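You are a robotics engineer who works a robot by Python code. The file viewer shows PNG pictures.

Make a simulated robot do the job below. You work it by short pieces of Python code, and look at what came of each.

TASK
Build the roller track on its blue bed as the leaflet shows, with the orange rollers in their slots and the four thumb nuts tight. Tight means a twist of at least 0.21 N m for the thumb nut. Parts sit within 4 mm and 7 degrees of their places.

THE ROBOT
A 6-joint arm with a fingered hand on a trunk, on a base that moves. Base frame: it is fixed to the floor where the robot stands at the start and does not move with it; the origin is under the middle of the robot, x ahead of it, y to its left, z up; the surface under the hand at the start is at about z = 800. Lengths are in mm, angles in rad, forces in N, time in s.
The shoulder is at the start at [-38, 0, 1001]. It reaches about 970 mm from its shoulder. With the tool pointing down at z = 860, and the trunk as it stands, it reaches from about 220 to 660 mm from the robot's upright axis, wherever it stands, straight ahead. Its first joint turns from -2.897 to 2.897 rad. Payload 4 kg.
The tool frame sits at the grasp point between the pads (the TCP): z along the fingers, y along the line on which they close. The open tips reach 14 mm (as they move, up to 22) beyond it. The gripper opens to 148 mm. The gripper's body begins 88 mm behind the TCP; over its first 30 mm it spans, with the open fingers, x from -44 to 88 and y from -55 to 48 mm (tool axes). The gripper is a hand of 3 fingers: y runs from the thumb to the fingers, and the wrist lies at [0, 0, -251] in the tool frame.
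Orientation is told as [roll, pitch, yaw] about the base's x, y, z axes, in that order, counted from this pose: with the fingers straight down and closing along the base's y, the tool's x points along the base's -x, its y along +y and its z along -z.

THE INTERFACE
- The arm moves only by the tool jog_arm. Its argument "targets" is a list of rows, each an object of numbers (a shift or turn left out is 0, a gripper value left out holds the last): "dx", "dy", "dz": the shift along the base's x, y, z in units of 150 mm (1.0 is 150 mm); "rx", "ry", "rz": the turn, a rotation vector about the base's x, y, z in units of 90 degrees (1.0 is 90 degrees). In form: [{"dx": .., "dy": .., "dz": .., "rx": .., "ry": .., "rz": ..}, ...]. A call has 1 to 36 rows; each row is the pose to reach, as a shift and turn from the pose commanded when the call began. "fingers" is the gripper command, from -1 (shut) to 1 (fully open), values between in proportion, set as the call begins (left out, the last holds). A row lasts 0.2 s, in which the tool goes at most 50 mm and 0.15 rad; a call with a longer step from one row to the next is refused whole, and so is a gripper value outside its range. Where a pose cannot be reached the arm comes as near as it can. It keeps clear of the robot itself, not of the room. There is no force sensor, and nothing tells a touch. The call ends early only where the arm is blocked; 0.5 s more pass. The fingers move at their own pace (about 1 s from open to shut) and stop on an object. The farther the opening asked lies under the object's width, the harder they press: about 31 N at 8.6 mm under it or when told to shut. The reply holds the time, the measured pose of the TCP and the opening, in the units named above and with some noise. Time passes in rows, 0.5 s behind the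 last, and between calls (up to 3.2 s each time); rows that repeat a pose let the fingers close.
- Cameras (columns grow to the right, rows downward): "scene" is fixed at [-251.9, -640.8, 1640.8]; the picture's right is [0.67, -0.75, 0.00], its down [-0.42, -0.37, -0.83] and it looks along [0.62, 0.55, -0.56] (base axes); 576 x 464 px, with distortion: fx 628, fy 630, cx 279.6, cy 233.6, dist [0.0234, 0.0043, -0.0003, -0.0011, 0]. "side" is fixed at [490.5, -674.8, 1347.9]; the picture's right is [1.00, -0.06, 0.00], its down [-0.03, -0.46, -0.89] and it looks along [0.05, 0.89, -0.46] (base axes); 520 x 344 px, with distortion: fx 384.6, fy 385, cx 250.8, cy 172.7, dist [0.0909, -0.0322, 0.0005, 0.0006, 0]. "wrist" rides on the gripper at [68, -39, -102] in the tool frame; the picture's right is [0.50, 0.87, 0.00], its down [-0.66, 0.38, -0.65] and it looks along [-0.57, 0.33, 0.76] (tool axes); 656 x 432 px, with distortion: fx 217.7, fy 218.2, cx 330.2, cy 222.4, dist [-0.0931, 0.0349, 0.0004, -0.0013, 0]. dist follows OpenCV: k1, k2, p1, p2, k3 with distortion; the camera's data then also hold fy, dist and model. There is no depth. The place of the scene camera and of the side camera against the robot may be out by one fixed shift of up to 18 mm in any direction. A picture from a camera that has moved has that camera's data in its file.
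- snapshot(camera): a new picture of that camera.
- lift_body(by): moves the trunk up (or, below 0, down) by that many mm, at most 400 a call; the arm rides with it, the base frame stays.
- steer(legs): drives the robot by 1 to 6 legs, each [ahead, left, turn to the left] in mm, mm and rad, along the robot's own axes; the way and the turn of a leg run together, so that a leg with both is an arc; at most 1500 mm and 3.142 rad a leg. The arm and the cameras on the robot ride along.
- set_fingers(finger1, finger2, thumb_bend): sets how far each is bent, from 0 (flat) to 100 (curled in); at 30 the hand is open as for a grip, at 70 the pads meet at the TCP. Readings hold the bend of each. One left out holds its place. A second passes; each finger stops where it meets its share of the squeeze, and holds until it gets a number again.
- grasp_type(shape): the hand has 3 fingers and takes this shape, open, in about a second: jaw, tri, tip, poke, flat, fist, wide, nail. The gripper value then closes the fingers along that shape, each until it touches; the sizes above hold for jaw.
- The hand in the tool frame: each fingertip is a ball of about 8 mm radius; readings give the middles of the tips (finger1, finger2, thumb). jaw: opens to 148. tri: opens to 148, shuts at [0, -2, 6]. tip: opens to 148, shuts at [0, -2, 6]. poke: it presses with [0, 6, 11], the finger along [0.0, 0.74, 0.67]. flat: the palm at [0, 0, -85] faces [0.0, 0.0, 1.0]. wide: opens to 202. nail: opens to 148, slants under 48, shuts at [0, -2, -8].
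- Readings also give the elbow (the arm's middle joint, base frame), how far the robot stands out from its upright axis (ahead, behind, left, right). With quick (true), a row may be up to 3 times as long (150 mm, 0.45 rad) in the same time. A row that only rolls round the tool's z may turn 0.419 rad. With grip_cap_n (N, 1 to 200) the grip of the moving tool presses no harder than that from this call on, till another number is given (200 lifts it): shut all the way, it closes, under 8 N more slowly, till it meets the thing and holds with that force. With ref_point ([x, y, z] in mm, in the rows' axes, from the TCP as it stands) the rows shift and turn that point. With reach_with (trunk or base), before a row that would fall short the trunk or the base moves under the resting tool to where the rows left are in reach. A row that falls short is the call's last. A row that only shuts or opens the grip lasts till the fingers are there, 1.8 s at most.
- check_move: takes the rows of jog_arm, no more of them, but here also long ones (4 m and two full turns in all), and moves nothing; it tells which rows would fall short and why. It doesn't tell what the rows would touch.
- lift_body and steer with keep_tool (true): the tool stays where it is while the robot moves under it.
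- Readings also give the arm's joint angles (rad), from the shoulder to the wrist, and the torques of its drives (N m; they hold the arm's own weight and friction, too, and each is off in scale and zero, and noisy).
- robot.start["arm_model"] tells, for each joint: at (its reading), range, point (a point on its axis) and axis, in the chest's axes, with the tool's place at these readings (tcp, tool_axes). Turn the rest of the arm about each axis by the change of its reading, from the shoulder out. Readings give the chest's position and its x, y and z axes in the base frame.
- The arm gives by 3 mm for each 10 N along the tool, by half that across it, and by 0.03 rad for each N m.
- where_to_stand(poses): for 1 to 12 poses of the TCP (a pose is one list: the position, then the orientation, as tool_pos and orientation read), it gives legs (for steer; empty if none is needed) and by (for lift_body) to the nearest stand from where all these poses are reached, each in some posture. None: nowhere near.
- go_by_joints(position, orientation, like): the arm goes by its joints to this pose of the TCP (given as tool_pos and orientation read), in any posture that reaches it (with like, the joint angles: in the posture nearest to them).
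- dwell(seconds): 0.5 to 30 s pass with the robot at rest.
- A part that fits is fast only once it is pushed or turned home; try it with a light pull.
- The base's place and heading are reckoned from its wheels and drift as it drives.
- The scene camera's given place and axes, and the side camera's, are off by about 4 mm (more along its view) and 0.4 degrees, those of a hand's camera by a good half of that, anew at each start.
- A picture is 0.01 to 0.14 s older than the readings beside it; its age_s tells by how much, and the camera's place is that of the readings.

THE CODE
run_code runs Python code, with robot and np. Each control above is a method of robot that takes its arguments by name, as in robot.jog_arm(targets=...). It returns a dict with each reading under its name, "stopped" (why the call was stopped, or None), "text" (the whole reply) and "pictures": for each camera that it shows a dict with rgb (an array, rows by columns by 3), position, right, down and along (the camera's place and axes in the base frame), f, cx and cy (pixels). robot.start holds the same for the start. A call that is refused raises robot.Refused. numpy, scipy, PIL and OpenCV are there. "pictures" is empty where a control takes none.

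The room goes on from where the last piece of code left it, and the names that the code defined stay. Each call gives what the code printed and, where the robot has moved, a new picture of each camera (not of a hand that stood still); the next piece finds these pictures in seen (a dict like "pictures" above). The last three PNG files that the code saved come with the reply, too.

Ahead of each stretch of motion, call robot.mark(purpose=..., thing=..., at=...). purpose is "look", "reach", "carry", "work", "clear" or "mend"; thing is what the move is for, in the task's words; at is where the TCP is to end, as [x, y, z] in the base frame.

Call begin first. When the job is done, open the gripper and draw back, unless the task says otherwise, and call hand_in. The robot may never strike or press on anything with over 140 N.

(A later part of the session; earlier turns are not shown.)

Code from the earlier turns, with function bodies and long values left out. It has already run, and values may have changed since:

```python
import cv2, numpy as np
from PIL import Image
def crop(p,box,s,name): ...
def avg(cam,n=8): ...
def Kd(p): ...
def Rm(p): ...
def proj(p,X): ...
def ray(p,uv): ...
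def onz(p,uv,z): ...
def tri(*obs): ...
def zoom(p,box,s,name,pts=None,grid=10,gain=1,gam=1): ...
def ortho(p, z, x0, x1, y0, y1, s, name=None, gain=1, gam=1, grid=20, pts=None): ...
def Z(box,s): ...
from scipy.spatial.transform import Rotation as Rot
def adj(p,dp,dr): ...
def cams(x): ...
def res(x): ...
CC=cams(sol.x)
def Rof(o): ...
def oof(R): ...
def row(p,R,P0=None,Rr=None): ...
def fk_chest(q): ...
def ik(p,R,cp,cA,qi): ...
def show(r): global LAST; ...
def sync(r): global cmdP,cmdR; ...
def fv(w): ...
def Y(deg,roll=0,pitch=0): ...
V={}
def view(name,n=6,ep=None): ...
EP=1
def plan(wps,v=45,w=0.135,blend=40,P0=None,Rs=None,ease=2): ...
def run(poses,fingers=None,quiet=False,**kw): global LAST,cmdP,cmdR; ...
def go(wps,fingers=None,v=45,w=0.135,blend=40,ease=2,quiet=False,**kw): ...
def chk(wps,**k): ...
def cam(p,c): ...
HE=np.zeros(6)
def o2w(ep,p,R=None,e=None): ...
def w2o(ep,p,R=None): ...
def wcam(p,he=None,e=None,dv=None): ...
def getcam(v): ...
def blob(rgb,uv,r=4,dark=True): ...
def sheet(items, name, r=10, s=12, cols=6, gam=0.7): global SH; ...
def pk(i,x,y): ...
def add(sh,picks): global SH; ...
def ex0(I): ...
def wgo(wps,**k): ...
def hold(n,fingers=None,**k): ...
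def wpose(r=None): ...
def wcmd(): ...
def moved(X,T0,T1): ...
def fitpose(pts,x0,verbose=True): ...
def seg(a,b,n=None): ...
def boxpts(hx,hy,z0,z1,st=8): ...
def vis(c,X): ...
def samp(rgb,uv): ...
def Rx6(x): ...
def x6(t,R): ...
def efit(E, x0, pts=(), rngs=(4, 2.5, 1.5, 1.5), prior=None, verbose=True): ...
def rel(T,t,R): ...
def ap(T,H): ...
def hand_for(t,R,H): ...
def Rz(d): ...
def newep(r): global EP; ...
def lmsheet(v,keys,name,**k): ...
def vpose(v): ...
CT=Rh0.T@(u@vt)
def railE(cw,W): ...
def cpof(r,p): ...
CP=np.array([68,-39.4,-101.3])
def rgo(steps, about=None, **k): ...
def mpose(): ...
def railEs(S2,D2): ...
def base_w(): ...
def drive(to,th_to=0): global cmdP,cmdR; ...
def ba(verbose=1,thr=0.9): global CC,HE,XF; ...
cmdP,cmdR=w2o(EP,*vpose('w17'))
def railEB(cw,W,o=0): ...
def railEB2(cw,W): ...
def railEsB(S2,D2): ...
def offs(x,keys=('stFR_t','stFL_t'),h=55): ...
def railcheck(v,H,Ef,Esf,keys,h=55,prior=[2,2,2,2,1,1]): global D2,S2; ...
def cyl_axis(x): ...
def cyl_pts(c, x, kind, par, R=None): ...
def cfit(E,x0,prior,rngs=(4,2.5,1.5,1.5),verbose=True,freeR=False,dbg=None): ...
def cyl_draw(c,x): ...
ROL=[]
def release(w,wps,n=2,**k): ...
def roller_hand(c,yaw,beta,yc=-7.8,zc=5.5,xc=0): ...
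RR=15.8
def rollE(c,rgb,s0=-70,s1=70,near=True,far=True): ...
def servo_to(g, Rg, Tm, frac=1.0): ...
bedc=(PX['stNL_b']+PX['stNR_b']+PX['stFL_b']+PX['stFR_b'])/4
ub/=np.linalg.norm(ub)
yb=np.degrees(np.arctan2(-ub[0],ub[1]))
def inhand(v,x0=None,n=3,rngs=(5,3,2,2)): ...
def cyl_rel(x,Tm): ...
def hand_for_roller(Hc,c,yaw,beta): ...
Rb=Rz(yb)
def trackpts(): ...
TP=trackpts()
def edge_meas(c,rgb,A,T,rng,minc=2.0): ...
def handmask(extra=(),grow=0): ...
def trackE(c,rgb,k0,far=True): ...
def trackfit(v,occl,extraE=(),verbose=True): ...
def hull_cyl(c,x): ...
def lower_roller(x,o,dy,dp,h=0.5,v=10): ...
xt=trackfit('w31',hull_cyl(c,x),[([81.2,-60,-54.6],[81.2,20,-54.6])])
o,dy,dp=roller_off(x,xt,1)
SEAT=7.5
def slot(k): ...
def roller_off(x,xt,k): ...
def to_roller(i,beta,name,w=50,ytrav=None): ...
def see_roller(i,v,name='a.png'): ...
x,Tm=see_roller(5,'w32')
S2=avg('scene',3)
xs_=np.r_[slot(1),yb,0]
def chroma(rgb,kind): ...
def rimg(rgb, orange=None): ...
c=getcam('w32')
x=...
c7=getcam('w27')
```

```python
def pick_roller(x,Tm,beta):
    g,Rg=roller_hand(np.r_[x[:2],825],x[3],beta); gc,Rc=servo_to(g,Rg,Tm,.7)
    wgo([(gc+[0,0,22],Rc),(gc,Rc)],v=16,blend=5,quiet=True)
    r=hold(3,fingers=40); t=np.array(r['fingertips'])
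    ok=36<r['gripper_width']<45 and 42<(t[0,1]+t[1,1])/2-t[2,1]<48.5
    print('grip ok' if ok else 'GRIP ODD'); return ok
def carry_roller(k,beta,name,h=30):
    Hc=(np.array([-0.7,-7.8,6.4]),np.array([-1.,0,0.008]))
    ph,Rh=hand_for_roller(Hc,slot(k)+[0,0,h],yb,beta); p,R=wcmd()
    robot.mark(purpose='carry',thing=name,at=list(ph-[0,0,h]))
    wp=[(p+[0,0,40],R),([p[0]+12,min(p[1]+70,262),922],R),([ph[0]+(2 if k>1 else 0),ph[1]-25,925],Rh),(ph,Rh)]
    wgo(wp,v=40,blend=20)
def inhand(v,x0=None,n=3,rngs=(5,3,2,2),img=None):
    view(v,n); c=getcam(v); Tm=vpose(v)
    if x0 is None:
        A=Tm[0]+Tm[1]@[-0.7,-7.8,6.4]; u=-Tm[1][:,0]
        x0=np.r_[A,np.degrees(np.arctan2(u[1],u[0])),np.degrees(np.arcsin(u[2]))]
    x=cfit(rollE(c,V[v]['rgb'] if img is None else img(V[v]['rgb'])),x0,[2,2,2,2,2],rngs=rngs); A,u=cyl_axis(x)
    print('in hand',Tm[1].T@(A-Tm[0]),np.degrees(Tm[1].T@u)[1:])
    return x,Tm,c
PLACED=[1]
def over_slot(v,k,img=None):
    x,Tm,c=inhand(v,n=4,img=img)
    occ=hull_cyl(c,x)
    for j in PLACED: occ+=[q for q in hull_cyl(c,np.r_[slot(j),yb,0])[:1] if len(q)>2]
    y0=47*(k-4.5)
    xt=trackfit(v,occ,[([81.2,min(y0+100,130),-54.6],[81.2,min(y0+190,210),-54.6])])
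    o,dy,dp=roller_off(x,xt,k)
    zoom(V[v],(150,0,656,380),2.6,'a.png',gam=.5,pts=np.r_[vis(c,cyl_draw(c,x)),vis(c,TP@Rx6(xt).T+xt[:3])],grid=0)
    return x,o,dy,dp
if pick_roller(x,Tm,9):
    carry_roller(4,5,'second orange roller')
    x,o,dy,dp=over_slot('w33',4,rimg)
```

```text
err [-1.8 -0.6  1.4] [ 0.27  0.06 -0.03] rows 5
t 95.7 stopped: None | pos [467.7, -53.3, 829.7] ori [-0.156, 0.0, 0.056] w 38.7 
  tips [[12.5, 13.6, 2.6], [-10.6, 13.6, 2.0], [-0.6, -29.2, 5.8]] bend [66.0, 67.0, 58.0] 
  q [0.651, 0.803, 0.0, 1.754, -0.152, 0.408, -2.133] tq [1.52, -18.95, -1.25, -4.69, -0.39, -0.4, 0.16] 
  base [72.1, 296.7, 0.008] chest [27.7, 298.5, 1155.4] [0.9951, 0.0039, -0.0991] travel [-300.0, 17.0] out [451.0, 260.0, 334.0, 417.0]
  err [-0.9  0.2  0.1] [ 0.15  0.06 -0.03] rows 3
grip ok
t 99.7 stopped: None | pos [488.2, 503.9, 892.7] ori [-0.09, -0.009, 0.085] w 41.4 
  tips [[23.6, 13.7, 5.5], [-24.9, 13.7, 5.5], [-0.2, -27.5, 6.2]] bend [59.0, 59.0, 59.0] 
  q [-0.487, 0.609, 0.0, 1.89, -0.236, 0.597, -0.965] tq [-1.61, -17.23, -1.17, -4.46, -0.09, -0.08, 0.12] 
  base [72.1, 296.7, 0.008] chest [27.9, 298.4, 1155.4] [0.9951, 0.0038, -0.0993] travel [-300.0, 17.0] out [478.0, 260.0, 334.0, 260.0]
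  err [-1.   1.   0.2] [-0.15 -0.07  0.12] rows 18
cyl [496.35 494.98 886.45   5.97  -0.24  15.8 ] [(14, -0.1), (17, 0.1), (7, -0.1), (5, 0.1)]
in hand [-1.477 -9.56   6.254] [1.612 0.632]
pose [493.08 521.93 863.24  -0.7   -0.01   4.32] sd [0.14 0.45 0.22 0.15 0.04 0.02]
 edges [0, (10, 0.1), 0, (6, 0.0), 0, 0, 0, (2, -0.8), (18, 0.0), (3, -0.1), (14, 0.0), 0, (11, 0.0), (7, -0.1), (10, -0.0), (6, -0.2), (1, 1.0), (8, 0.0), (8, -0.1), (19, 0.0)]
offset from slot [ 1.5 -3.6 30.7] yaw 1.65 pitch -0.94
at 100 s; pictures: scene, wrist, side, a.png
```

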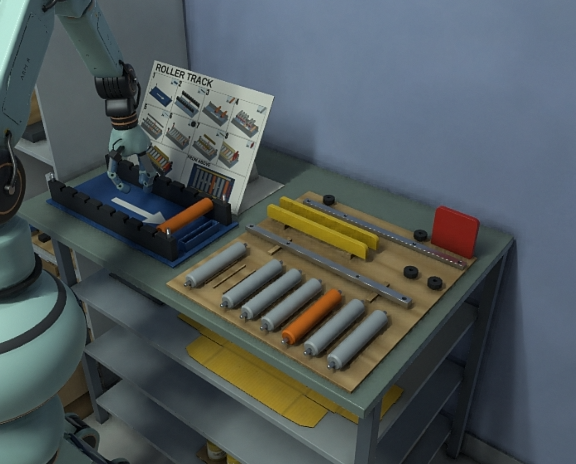

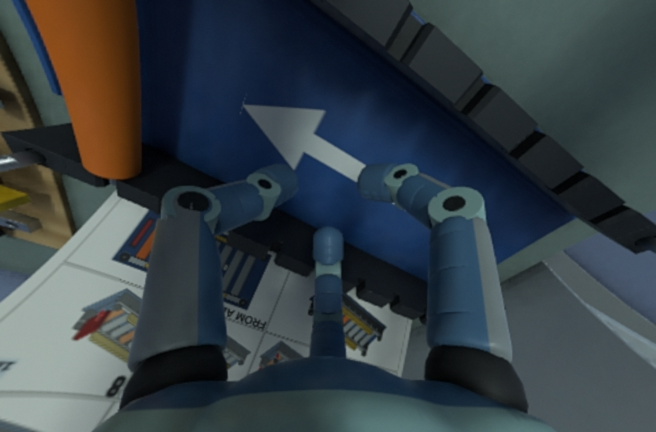

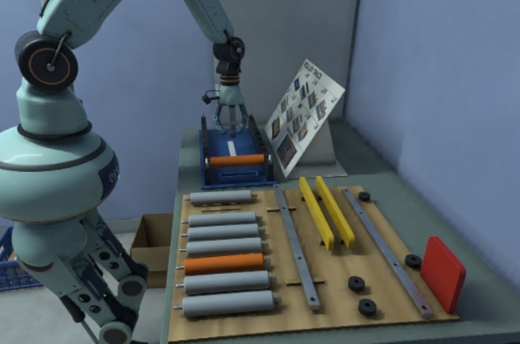

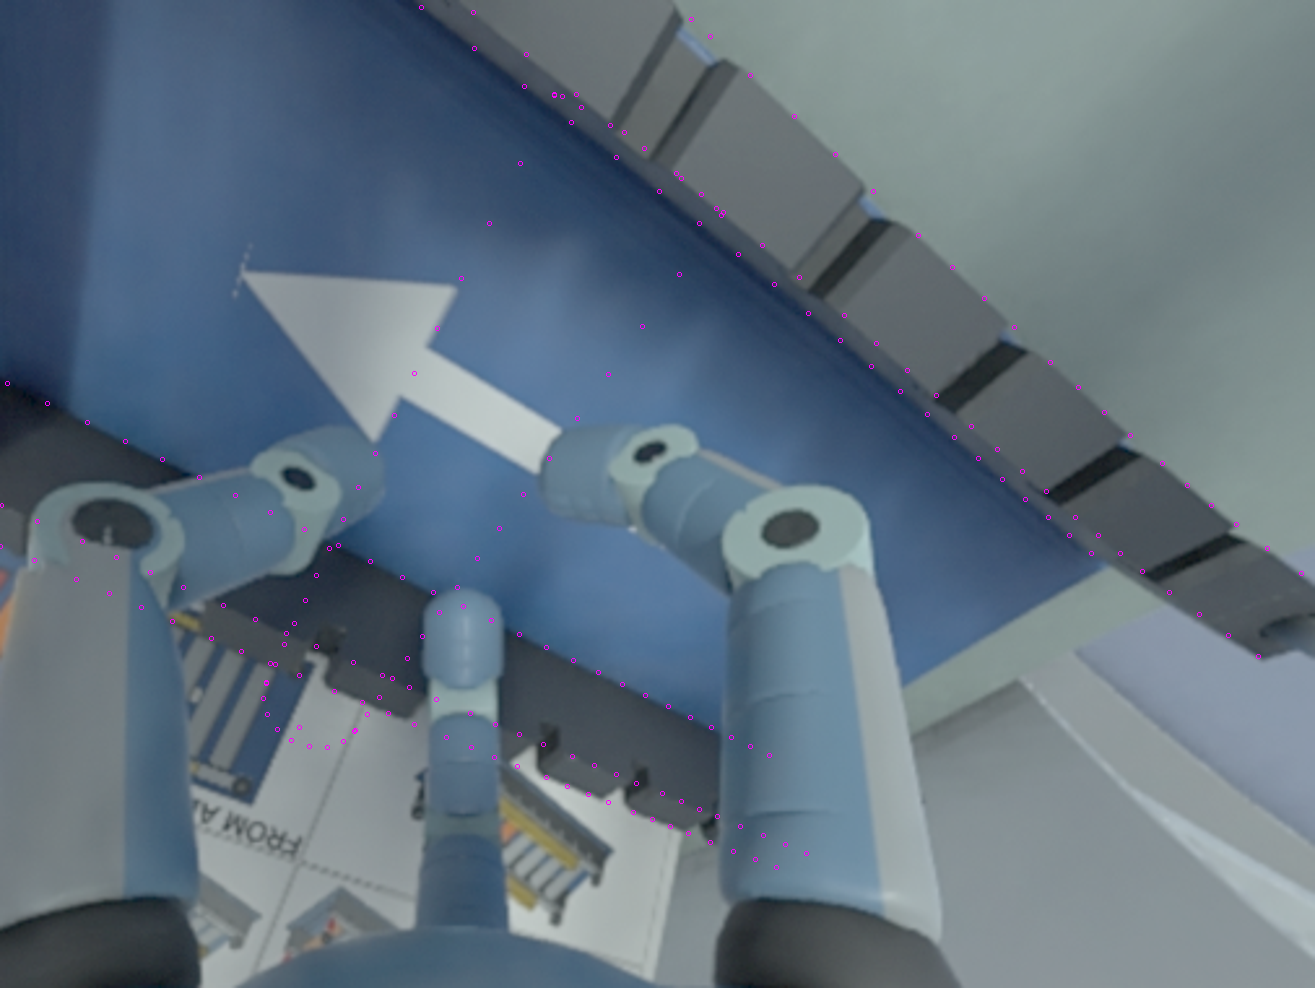

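```python
g,Rg=roller_hand(np.r_[ROL[5][:2],825],2.6,9); hv=g+[0,0,42]; p,R=wcmd()
robot.mark(purpose='mend',thing='second orange roller',at=list(g))
wgo([([p[0],p[1]-40,912],R),([480,300,912],Rg),([hv[0]+6,hv[1]+55,903],Rg),(hv,Rg)],fingers=50,v=44,blend=18)
def see_roller(i,v,name='a.png'):
    view(v,3); c=getcam(v); Tm=vpose(v)
    x=cfit(rollE(c,rimg(V[v]['rgb'])),np.r_[ROL[i][:2],825,ROL[i][3],0],[3,3,1,2,.02],rngs=(4,2.5,1.5,1.5))
    print('moved',np.round(x[:2]-ROL[i][:2],1))
    zoom(V[v],(150,0,520,330),2.6,name,gam=.6,pts=vis(c,cyl_draw(c,x)),grid=0)
    return x,Tm
x,Tm=see_roller(5,'w34')
```

```text
t 103.3 stopped: None | pos [468.9, -55.4, 871.2] ori [-0.154, 0.001, 0.053] w 51.1 
  tips [[28.8, 16.4, 5.0], [-28.2, 15.6, 5.1], [-0.4, -33.2, 6.4]] bend [57.0, 57.0, 56.0] 
  q [0.658, 0.721, 0.0, 1.758, -0.12, 0.49, -2.169] tq [0.68, -18.49, -1.33, -4.67, -0.33, -0.26, 0.16] 
  base [72.1, 296.7, 0.008] chest [27.7, 298.5, 1155.4] [0.9951, 0.0038, -0.0992] travel [-300.0, 17.0] out [460.0, 260.0, 334.0, 421.0]
  err [-0.1 -1.7 -0. ] [0.17 0.07 0.06] rows 15
cyl [470.22 -59.96 821.21   3.3   -0.    15.8 ] [(29, 0.2), (30, -0.2), (8, 0.2), (10, -0.1)]
moved [-1.3  1.2]
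at 103 s; pictures: scene, wrist, side, a.png
```

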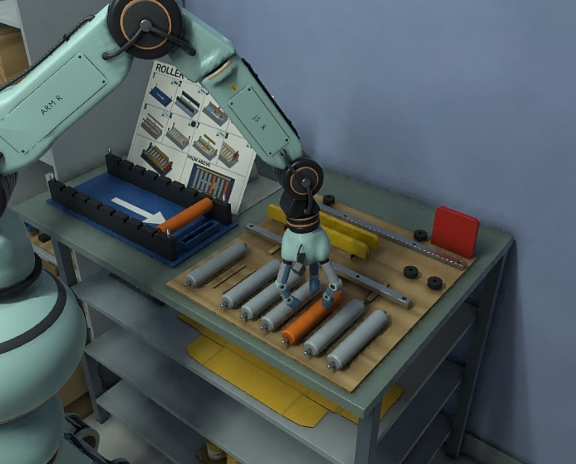

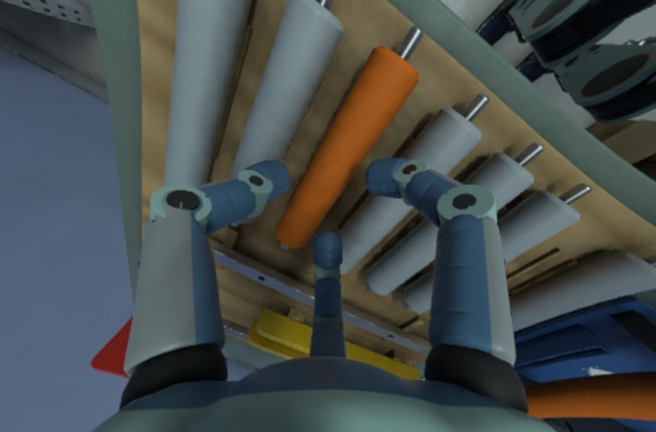

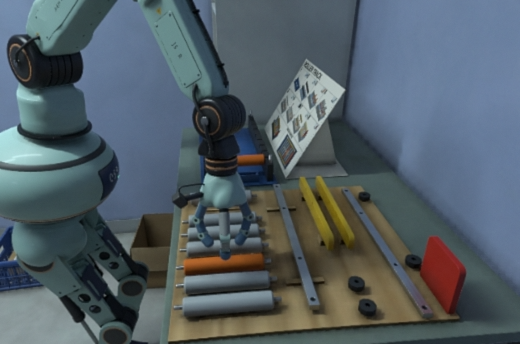

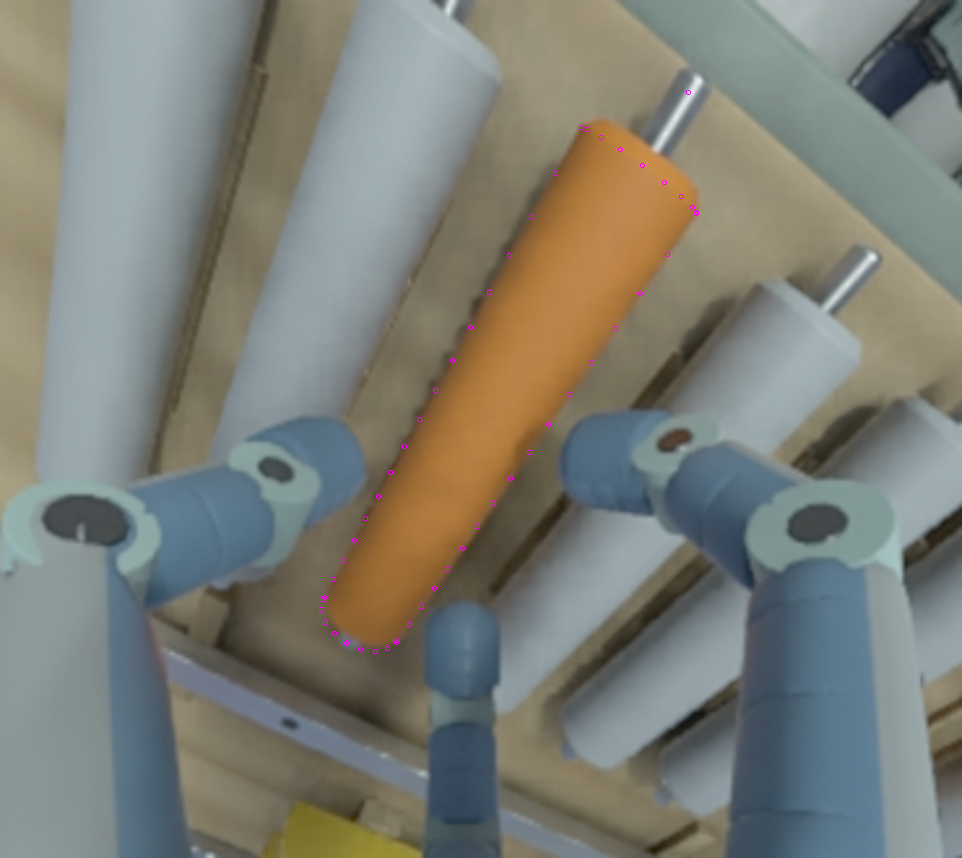

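```python
def cscore(E,x):
    sc=[]
    for c,rgb,kind,par in E:
        P,T=cyl_pts(c,x,kind,par,RR); u=proj(c,P); t=proj(c,P+T*.5)-u; t/=np.linalg.norm(t,axis=1)[:,None]; n=np.c_[-t[:,1],t[:,0]]
        g=np.linalg.norm(samp(rgb.astype(np.float32),(u+n*1.0)[None])-samp(rgb.astype(np.float32),(u-n*1.0)[None]),axis=2)[0]
        sc.append(np.mean(np.sqrt(g)))
    return np.array(sc)
def see_roller(i,v,name='a.png',new=True):
    if new: view(v,3)
    c=getcam(v); Tm=vpose(v); E=rollE(c,rimg(V[v]['rgb'])); best=None
    for dx in(-5,0,5):
        for dy in(-2.5,0,2.5):
            x=cfit(E,np.r_[ROL[i][:2]+[dx,dy],824.8,ROL[i][3],0],[4,3,.1,2,.02],rngs=(4,2.5,1.5),verbose=False); s=cscore(E,x)
            if best is None or s.sum()>best[0]: best=(s.sum(),x,s)
    x=best[1]; print('roller',np.round(x,2),'score',best[2],'moved',np.round(x[:2]-ROL[i][:2],1))
    zoom(V[v],(150,0,520,330),2.6,name,gam=.6,pts=vis(c,cyl_draw(c,x)),grid=0)
    return x,Tm
x,Tm=see_roller(5,'w34',new=False)
```

```text
roller [467.31 -60.37 823.64   3.39   0.    15.8 ] score [7.009 6.859 8.143 6.786] moved [-4.2  0.8]
at 103 s; pictures: a.png
```

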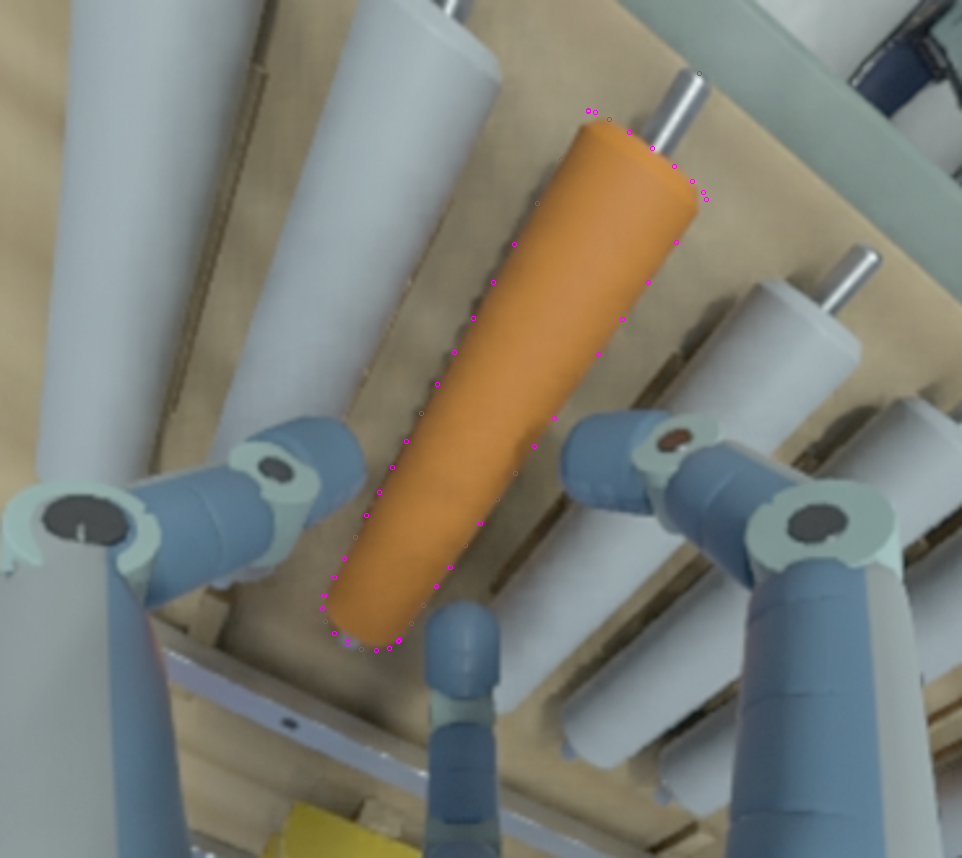

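```python
def pick_roller(x,Tm,beta,f=62.4,t=58.9):
    g,Rg=roller_hand(np.r_[x[:2],824.2],x[3],beta,zc=3.5); gc,Rc=servo_to(g,Rg,Tm,.7)
    wgo([(gc+[0,0,22],Rc),(gc,Rc)],v=16,blend=5,quiet=True)
    T=mpose(); print('roller in hand before closing',T[1].T@(np.r_[x[:2],824.2]-T[0]))
    r=robot.set_fingers(finger1=f,finger2=f,thumb_bend=t); show(r)
pick_roller(x,Tm,9)
robot.mark(purpose='carry',thing='second orange roller',at=list(slot(4)+[0,8,4]))
rgo([([0,0,45],[0,0,0])],v=15)
x,Tm,c=inhand('w35',img=rimg)
zoom(V['w35'],(150,0,520,330),2.6,'a.png',gam=.6,pts=vis(c,cyl_draw(c,x)),grid=0)
```

```text
err [ 0.1 -0.8  2.3] [ 0.44 -0.06 -0.22] rows 5
roller in hand before closing [ 0.425 -8.2    6.253]
t 106.0 stopped: None | pos [465.1, -51.0, 830.2] ori [-0.158, 0.0, 0.06] w 34.5 
  tips [[20.3, 13.8, 7.8], [-22.6, 12.8, 8.7], [-0.1, -32.5, 6.2]] bend [60.0, 59.0, 57.0] 
  q [0.651, 0.798, 0.0, 1.765, -0.148, 0.403, -2.142] tq [1.79, -13.68, -1.2, -3.33, -0.34, -0.16, 0.08] 
  base [72.1, 296.7, 0.008] chest [25.9, 298.7, 1154.6] [0.9951, 0.0038, -0.0988] travel [-300.0, 17.0] out [451.0, 260.0, 335.0, 417.0]
t 107.4 stopped: None | pos [463.0, -52.9, 872.3] ori [-0.159, 0.003, 0.062] w 27.4 
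  tips [[13.1, 9.9, 7.9], [-15.6, 9.7, 9.3], [0.3, -29.2, 5.7]] bend [65.0, 63.0, 58.0] 
  q [0.658, 0.709, 0.0, 1.785, -0.133, 0.471, -2.166] tq [0.86, -17.43, -1.21, -5.07, -0.2, -0.13, 0.08] 
  base [72.1, 296.7, 0.008] chest [27.7, 297.5, 1156.1] [0.9951, 0.0038, -0.0992] travel [-300.0, 17.0] out [448.0, 260.0, 334.0, 416.0]
  err [-2.3 -0.6 -0.2] [-0.04  0.2  -0.16] rows 5
cyl [467.64 -58.94 871.4    2.31  -2.49  15.8 ] [(15, 0.0), (22, -0.0), 0, (5, 0.0)]
in hand [-1.09  -7.786  2.345] [-0.452  2.626]
at 107 s; pictures: scene, wrist, side, a.png
```

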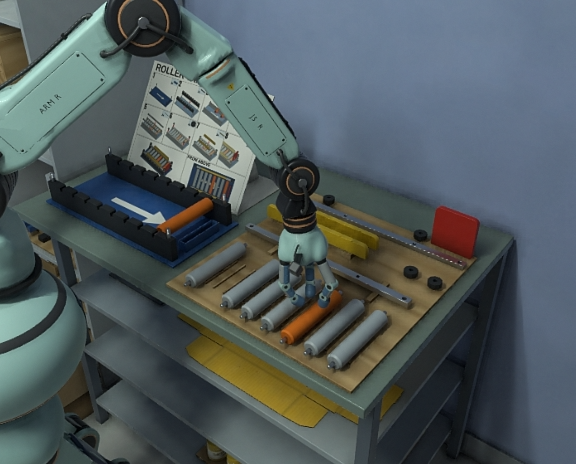

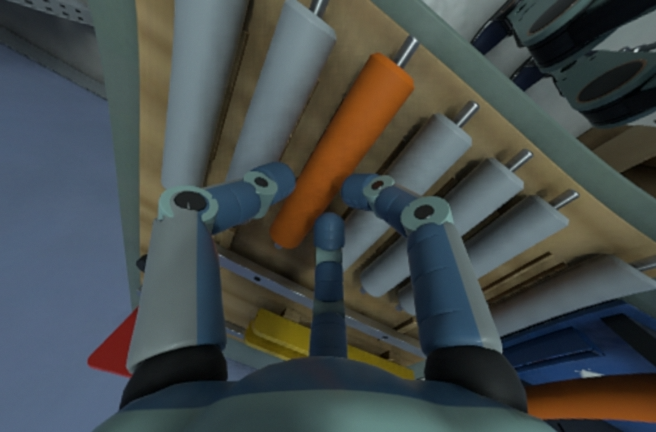

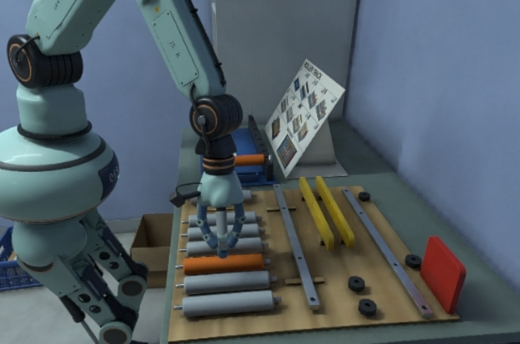

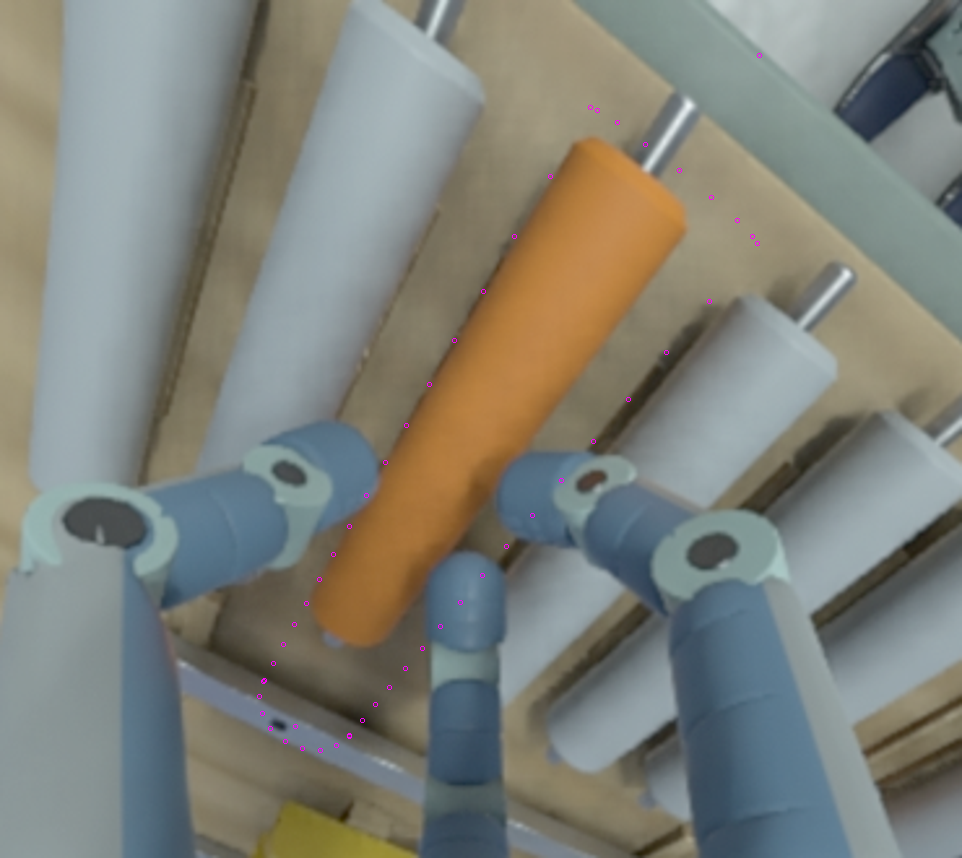

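```python
r=robot.dwell(seconds=0.5); show(r)
D2=avg('side',8); S2=avg('scene',8)
zoom(D2,(190,195,255,270),14,'a.png',gam=.6)
zoom(S2,(200,250,350,350),9,'b.png',gam=.7)
ortho(getcam('w35'),812,380,560,-140,170,4.6,'c.png',gam=.7)
```

```text
t 107.9 stopped: None | pos [462.9, -52.9, 872.0] ori [-0.157, 0.003, 0.062] w 27.4 
  tips [[13.1, 9.9, 7.9], [-15.6, 9.7, 9.3], [0.3, -29.2, 5.7]] bend [65.0, 63.0, 58.0] 
  q [0.658, 0.709, 0.0, 1.785, -0.133, 0.471, -2.166] tq [1.06, -17.71, -1.29, -4.94, -0.26, -0.24, 0.14] 
  base [72.1, 296.7, 0.008] chest [27.7, 297.4, 1156.1] [0.9951, 0.0038, -0.0992] travel [-300.0, 17.0] out [448.0, 260.0, 334.0, 416.0]
at 108 s; pictures: scene, wrist, side, a.png, b.png, c.png
```

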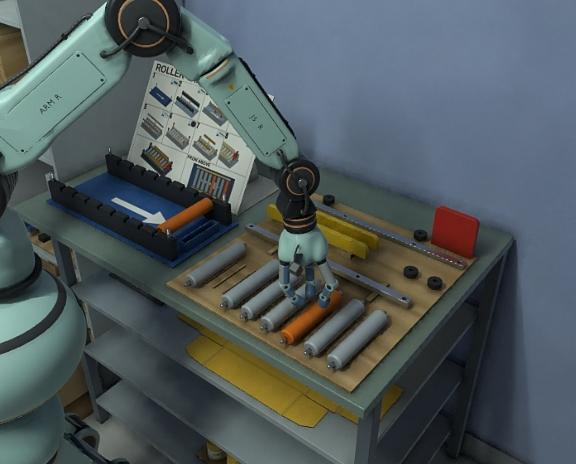

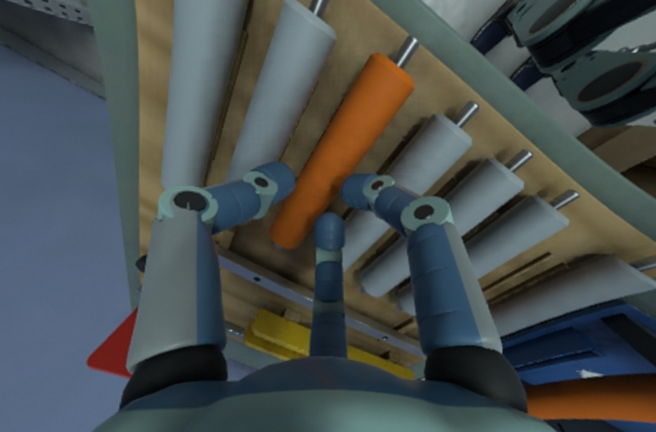

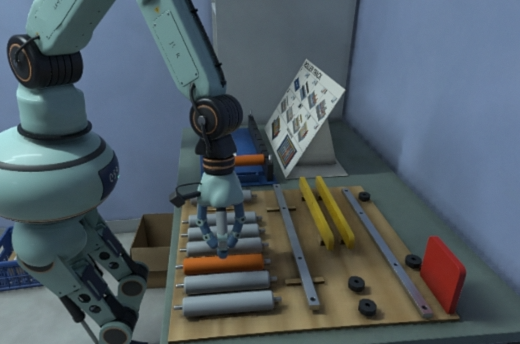

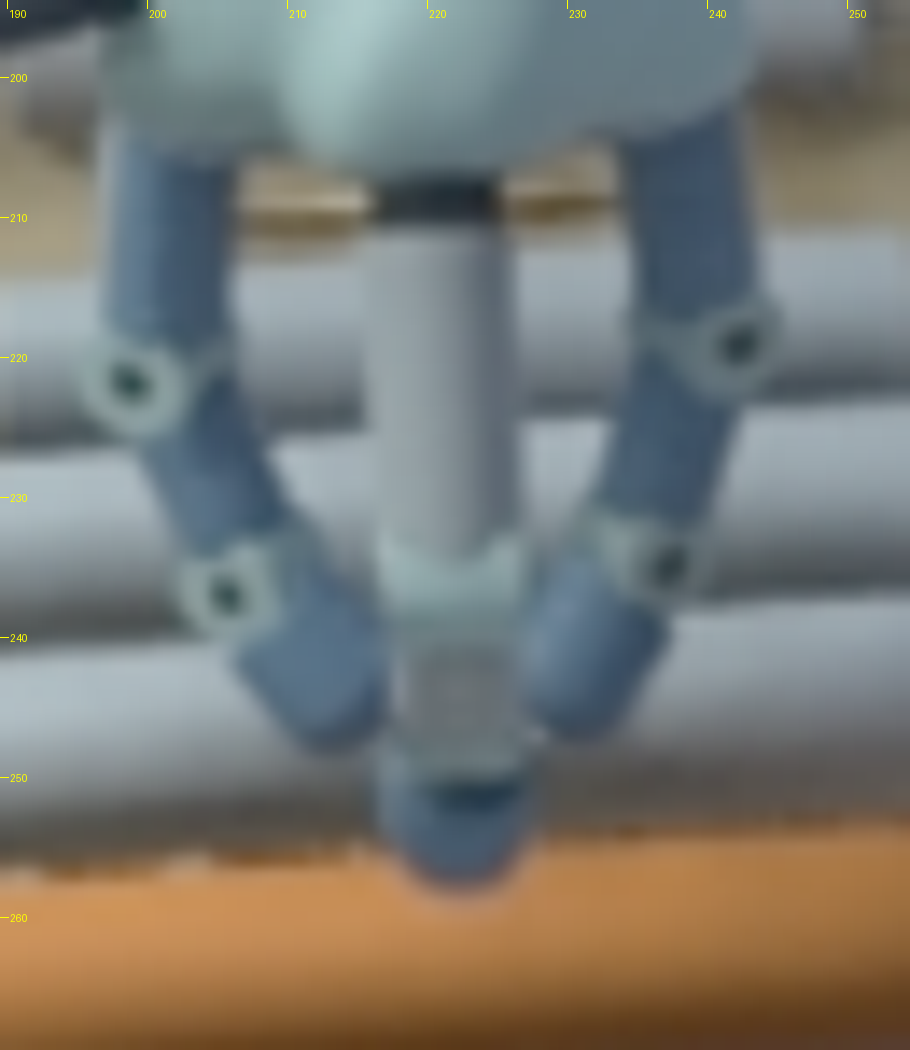

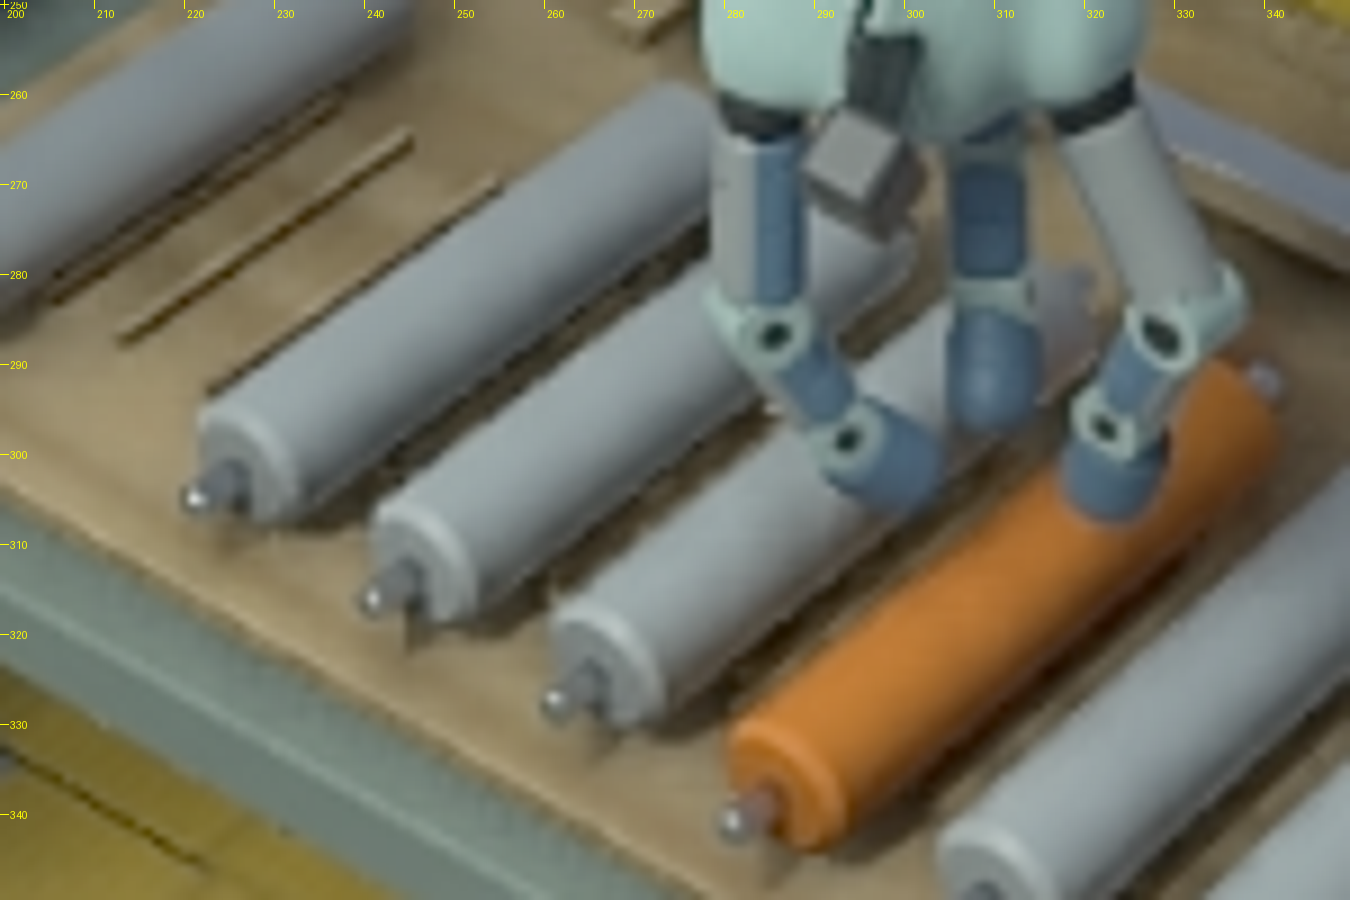

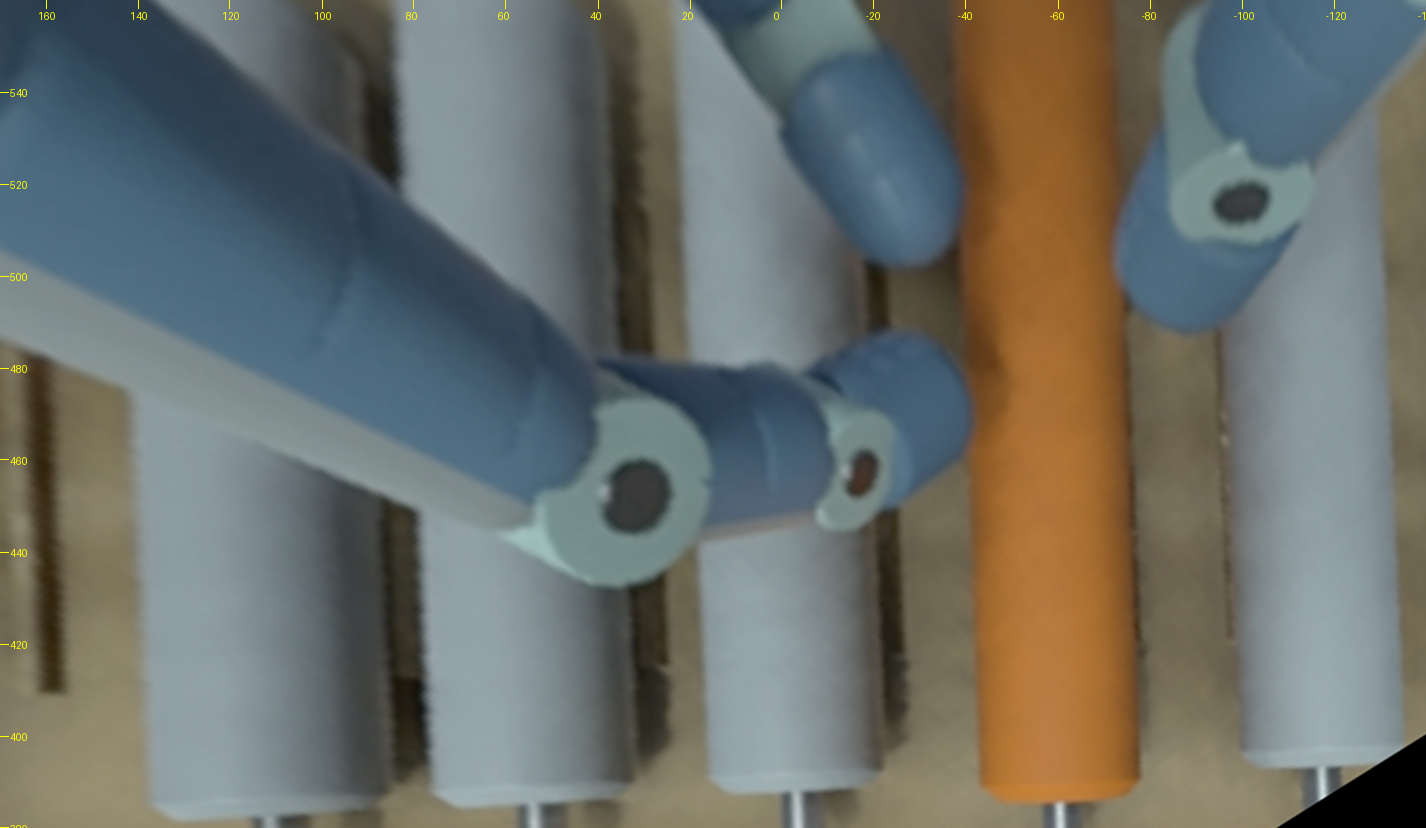

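```python
ims=[ortho(cam(S2,'s'),812,390,540,60,240,3.8,None,gam=.8,grid=10),ortho(cam(D2,'d'),812,390,540,60,240,3.8,None,gam=.8,grid=10),ortho(getcam('w35'),812,390,540,60,240,3.8,None,gam=.8,grid=10),ortho(getcam('w27'),812,390,540,60,240,3.8,None,gam=.8,grid=10)]
def tile(ims,name,cols=2):
    w,h=ims[0].size; o=Image.new('RGB',(w*cols,h*(-(-len(ims)//cols))))
    for i,m in enumerate(ims): o.paste(m,((i%cols)*w,(i//cols)*h))
    o.save(name)
tile(ims,'a.png')
ims=[ortho(getcam(v),812,390,540,-140,40,3.8,None,gam=.8,grid=10) for v in('w27','w34','w0','w5')]
tile(ims,'b.png')
```

```text
at 108 s; pictures: a.png, b.png
```

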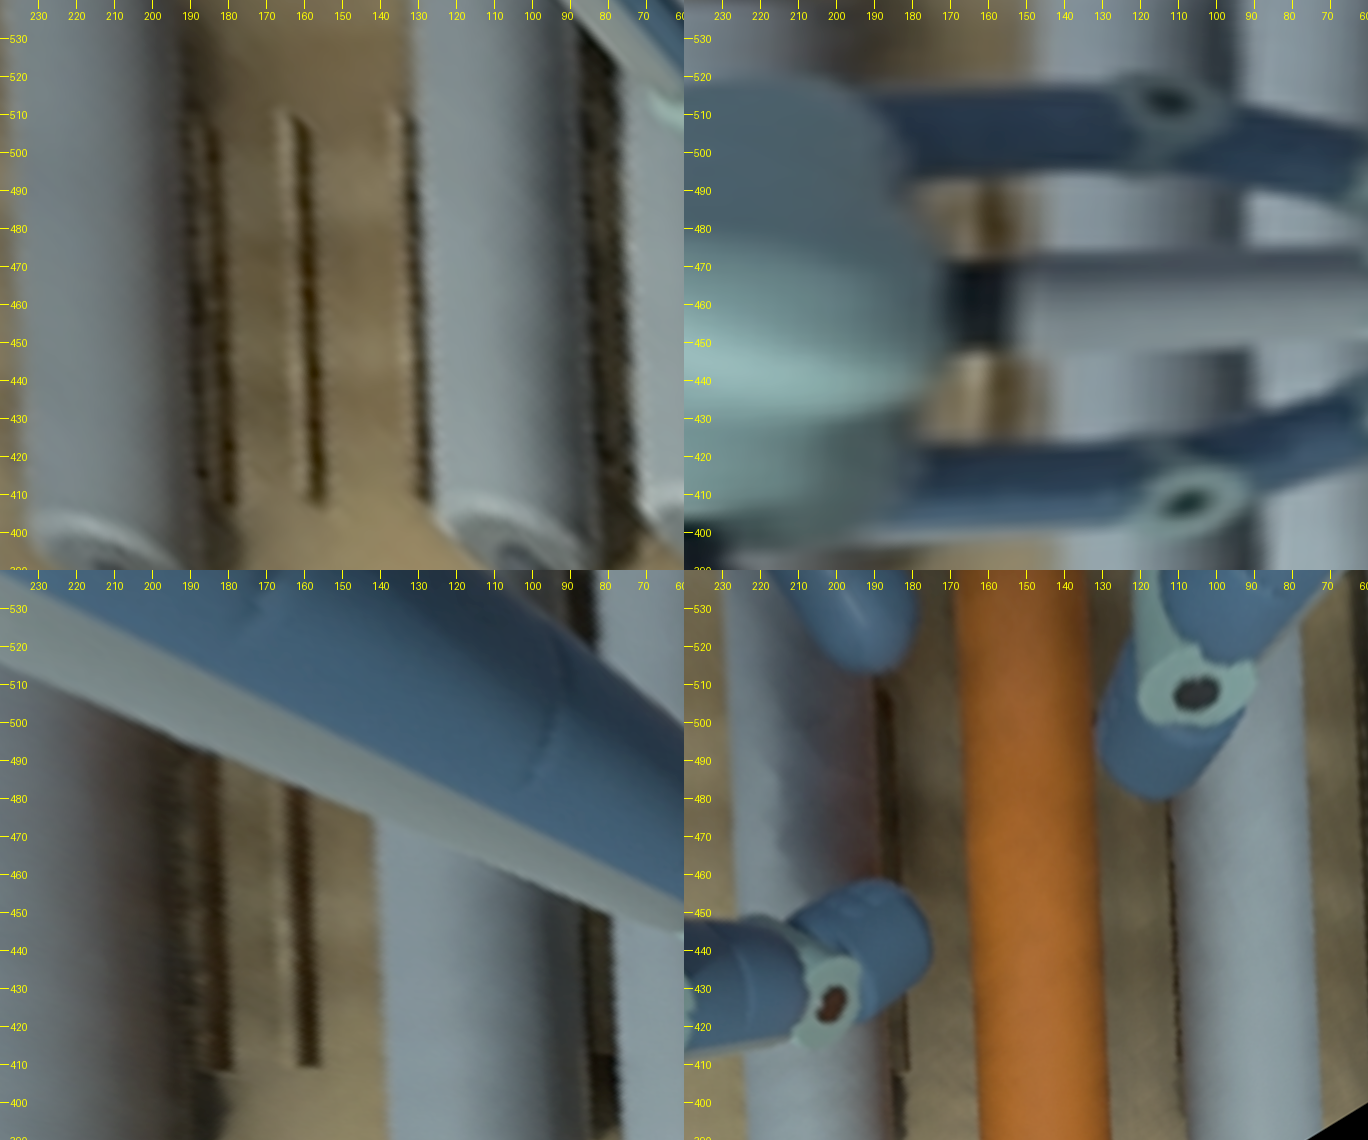

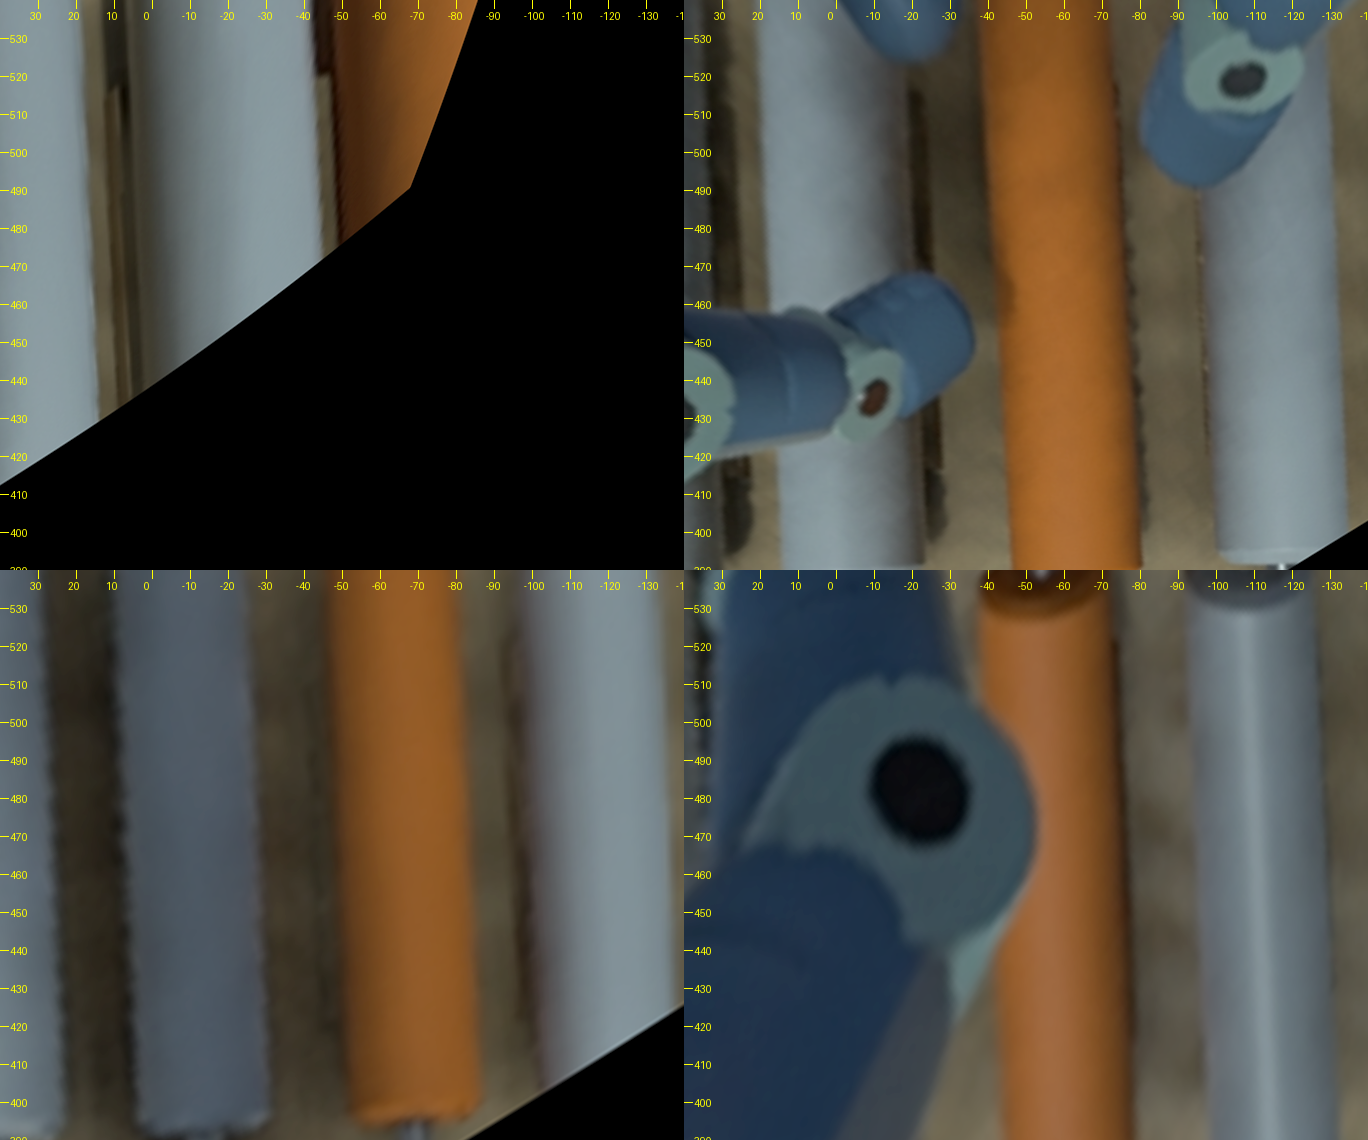

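```python
def toolcam():
    p=dict(V['w28']); Rc=CT@Rot.from_rotvec(HE[3:]).as_matrix(); p['position']=CP+CT@HE[:3]; p['right'],p['down'],p['along']=Rc.T; return p
tc=toolcam()
def ballpts(c,X,r):
    d=X-c['position']; L=np.linalg.norm(d); d/=L; e1=np.cross(d,[0,1,0.]);e1/=np.linalg.norm(e1);e2=np.cross(d,e1); an=np.linspace(0,6.28,24)
    return proj(c,X+r*(np.outer(np.cos(an),e1)+np.outer(np.sin(an),e2)))
tips=np.array([[28.1,16.2,6.3],[-27.5,16.1,6.0],[-0.1,-32.6,5.8]])
zoom(V['w27'],(145,140,505,330),4,'a.png',gam=.7,pts=np.concatenate([ballpts(tc,t,8) for t in tips]+[proj(tc,tips)]))
# joint caps lie 10 mm beside each finger's plane
def onplane(c,uv,n,d):
    r=ray(c,uv); n=np.array(n,float); return c['position']+r*((d-c['position']@n)/(r@n))
z=Z((150,0),3.8)
for nm,uv in(('PIP',z(132,762)),('DIP',z(406,686))):
    for off in(9,10,11): print('thumb',nm,off,onplane(tc,uv,[1,0,0],off))
```

```text
thumb PIP 9 [  9.    -59.7   -42.862]
thumb PIP 10 [ 10.    -59.332 -43.85 ]
thumb PIP 11 [ 11.    -58.965 -44.838]
thumb DIP 9 [  9.    -41.78  -14.622]
thumb DIP 10 [ 10.    -41.715 -16.087]
thumb DIP 11 [ 11.    -41.651 -17.553]
at 108 s; pictures: a.png
```

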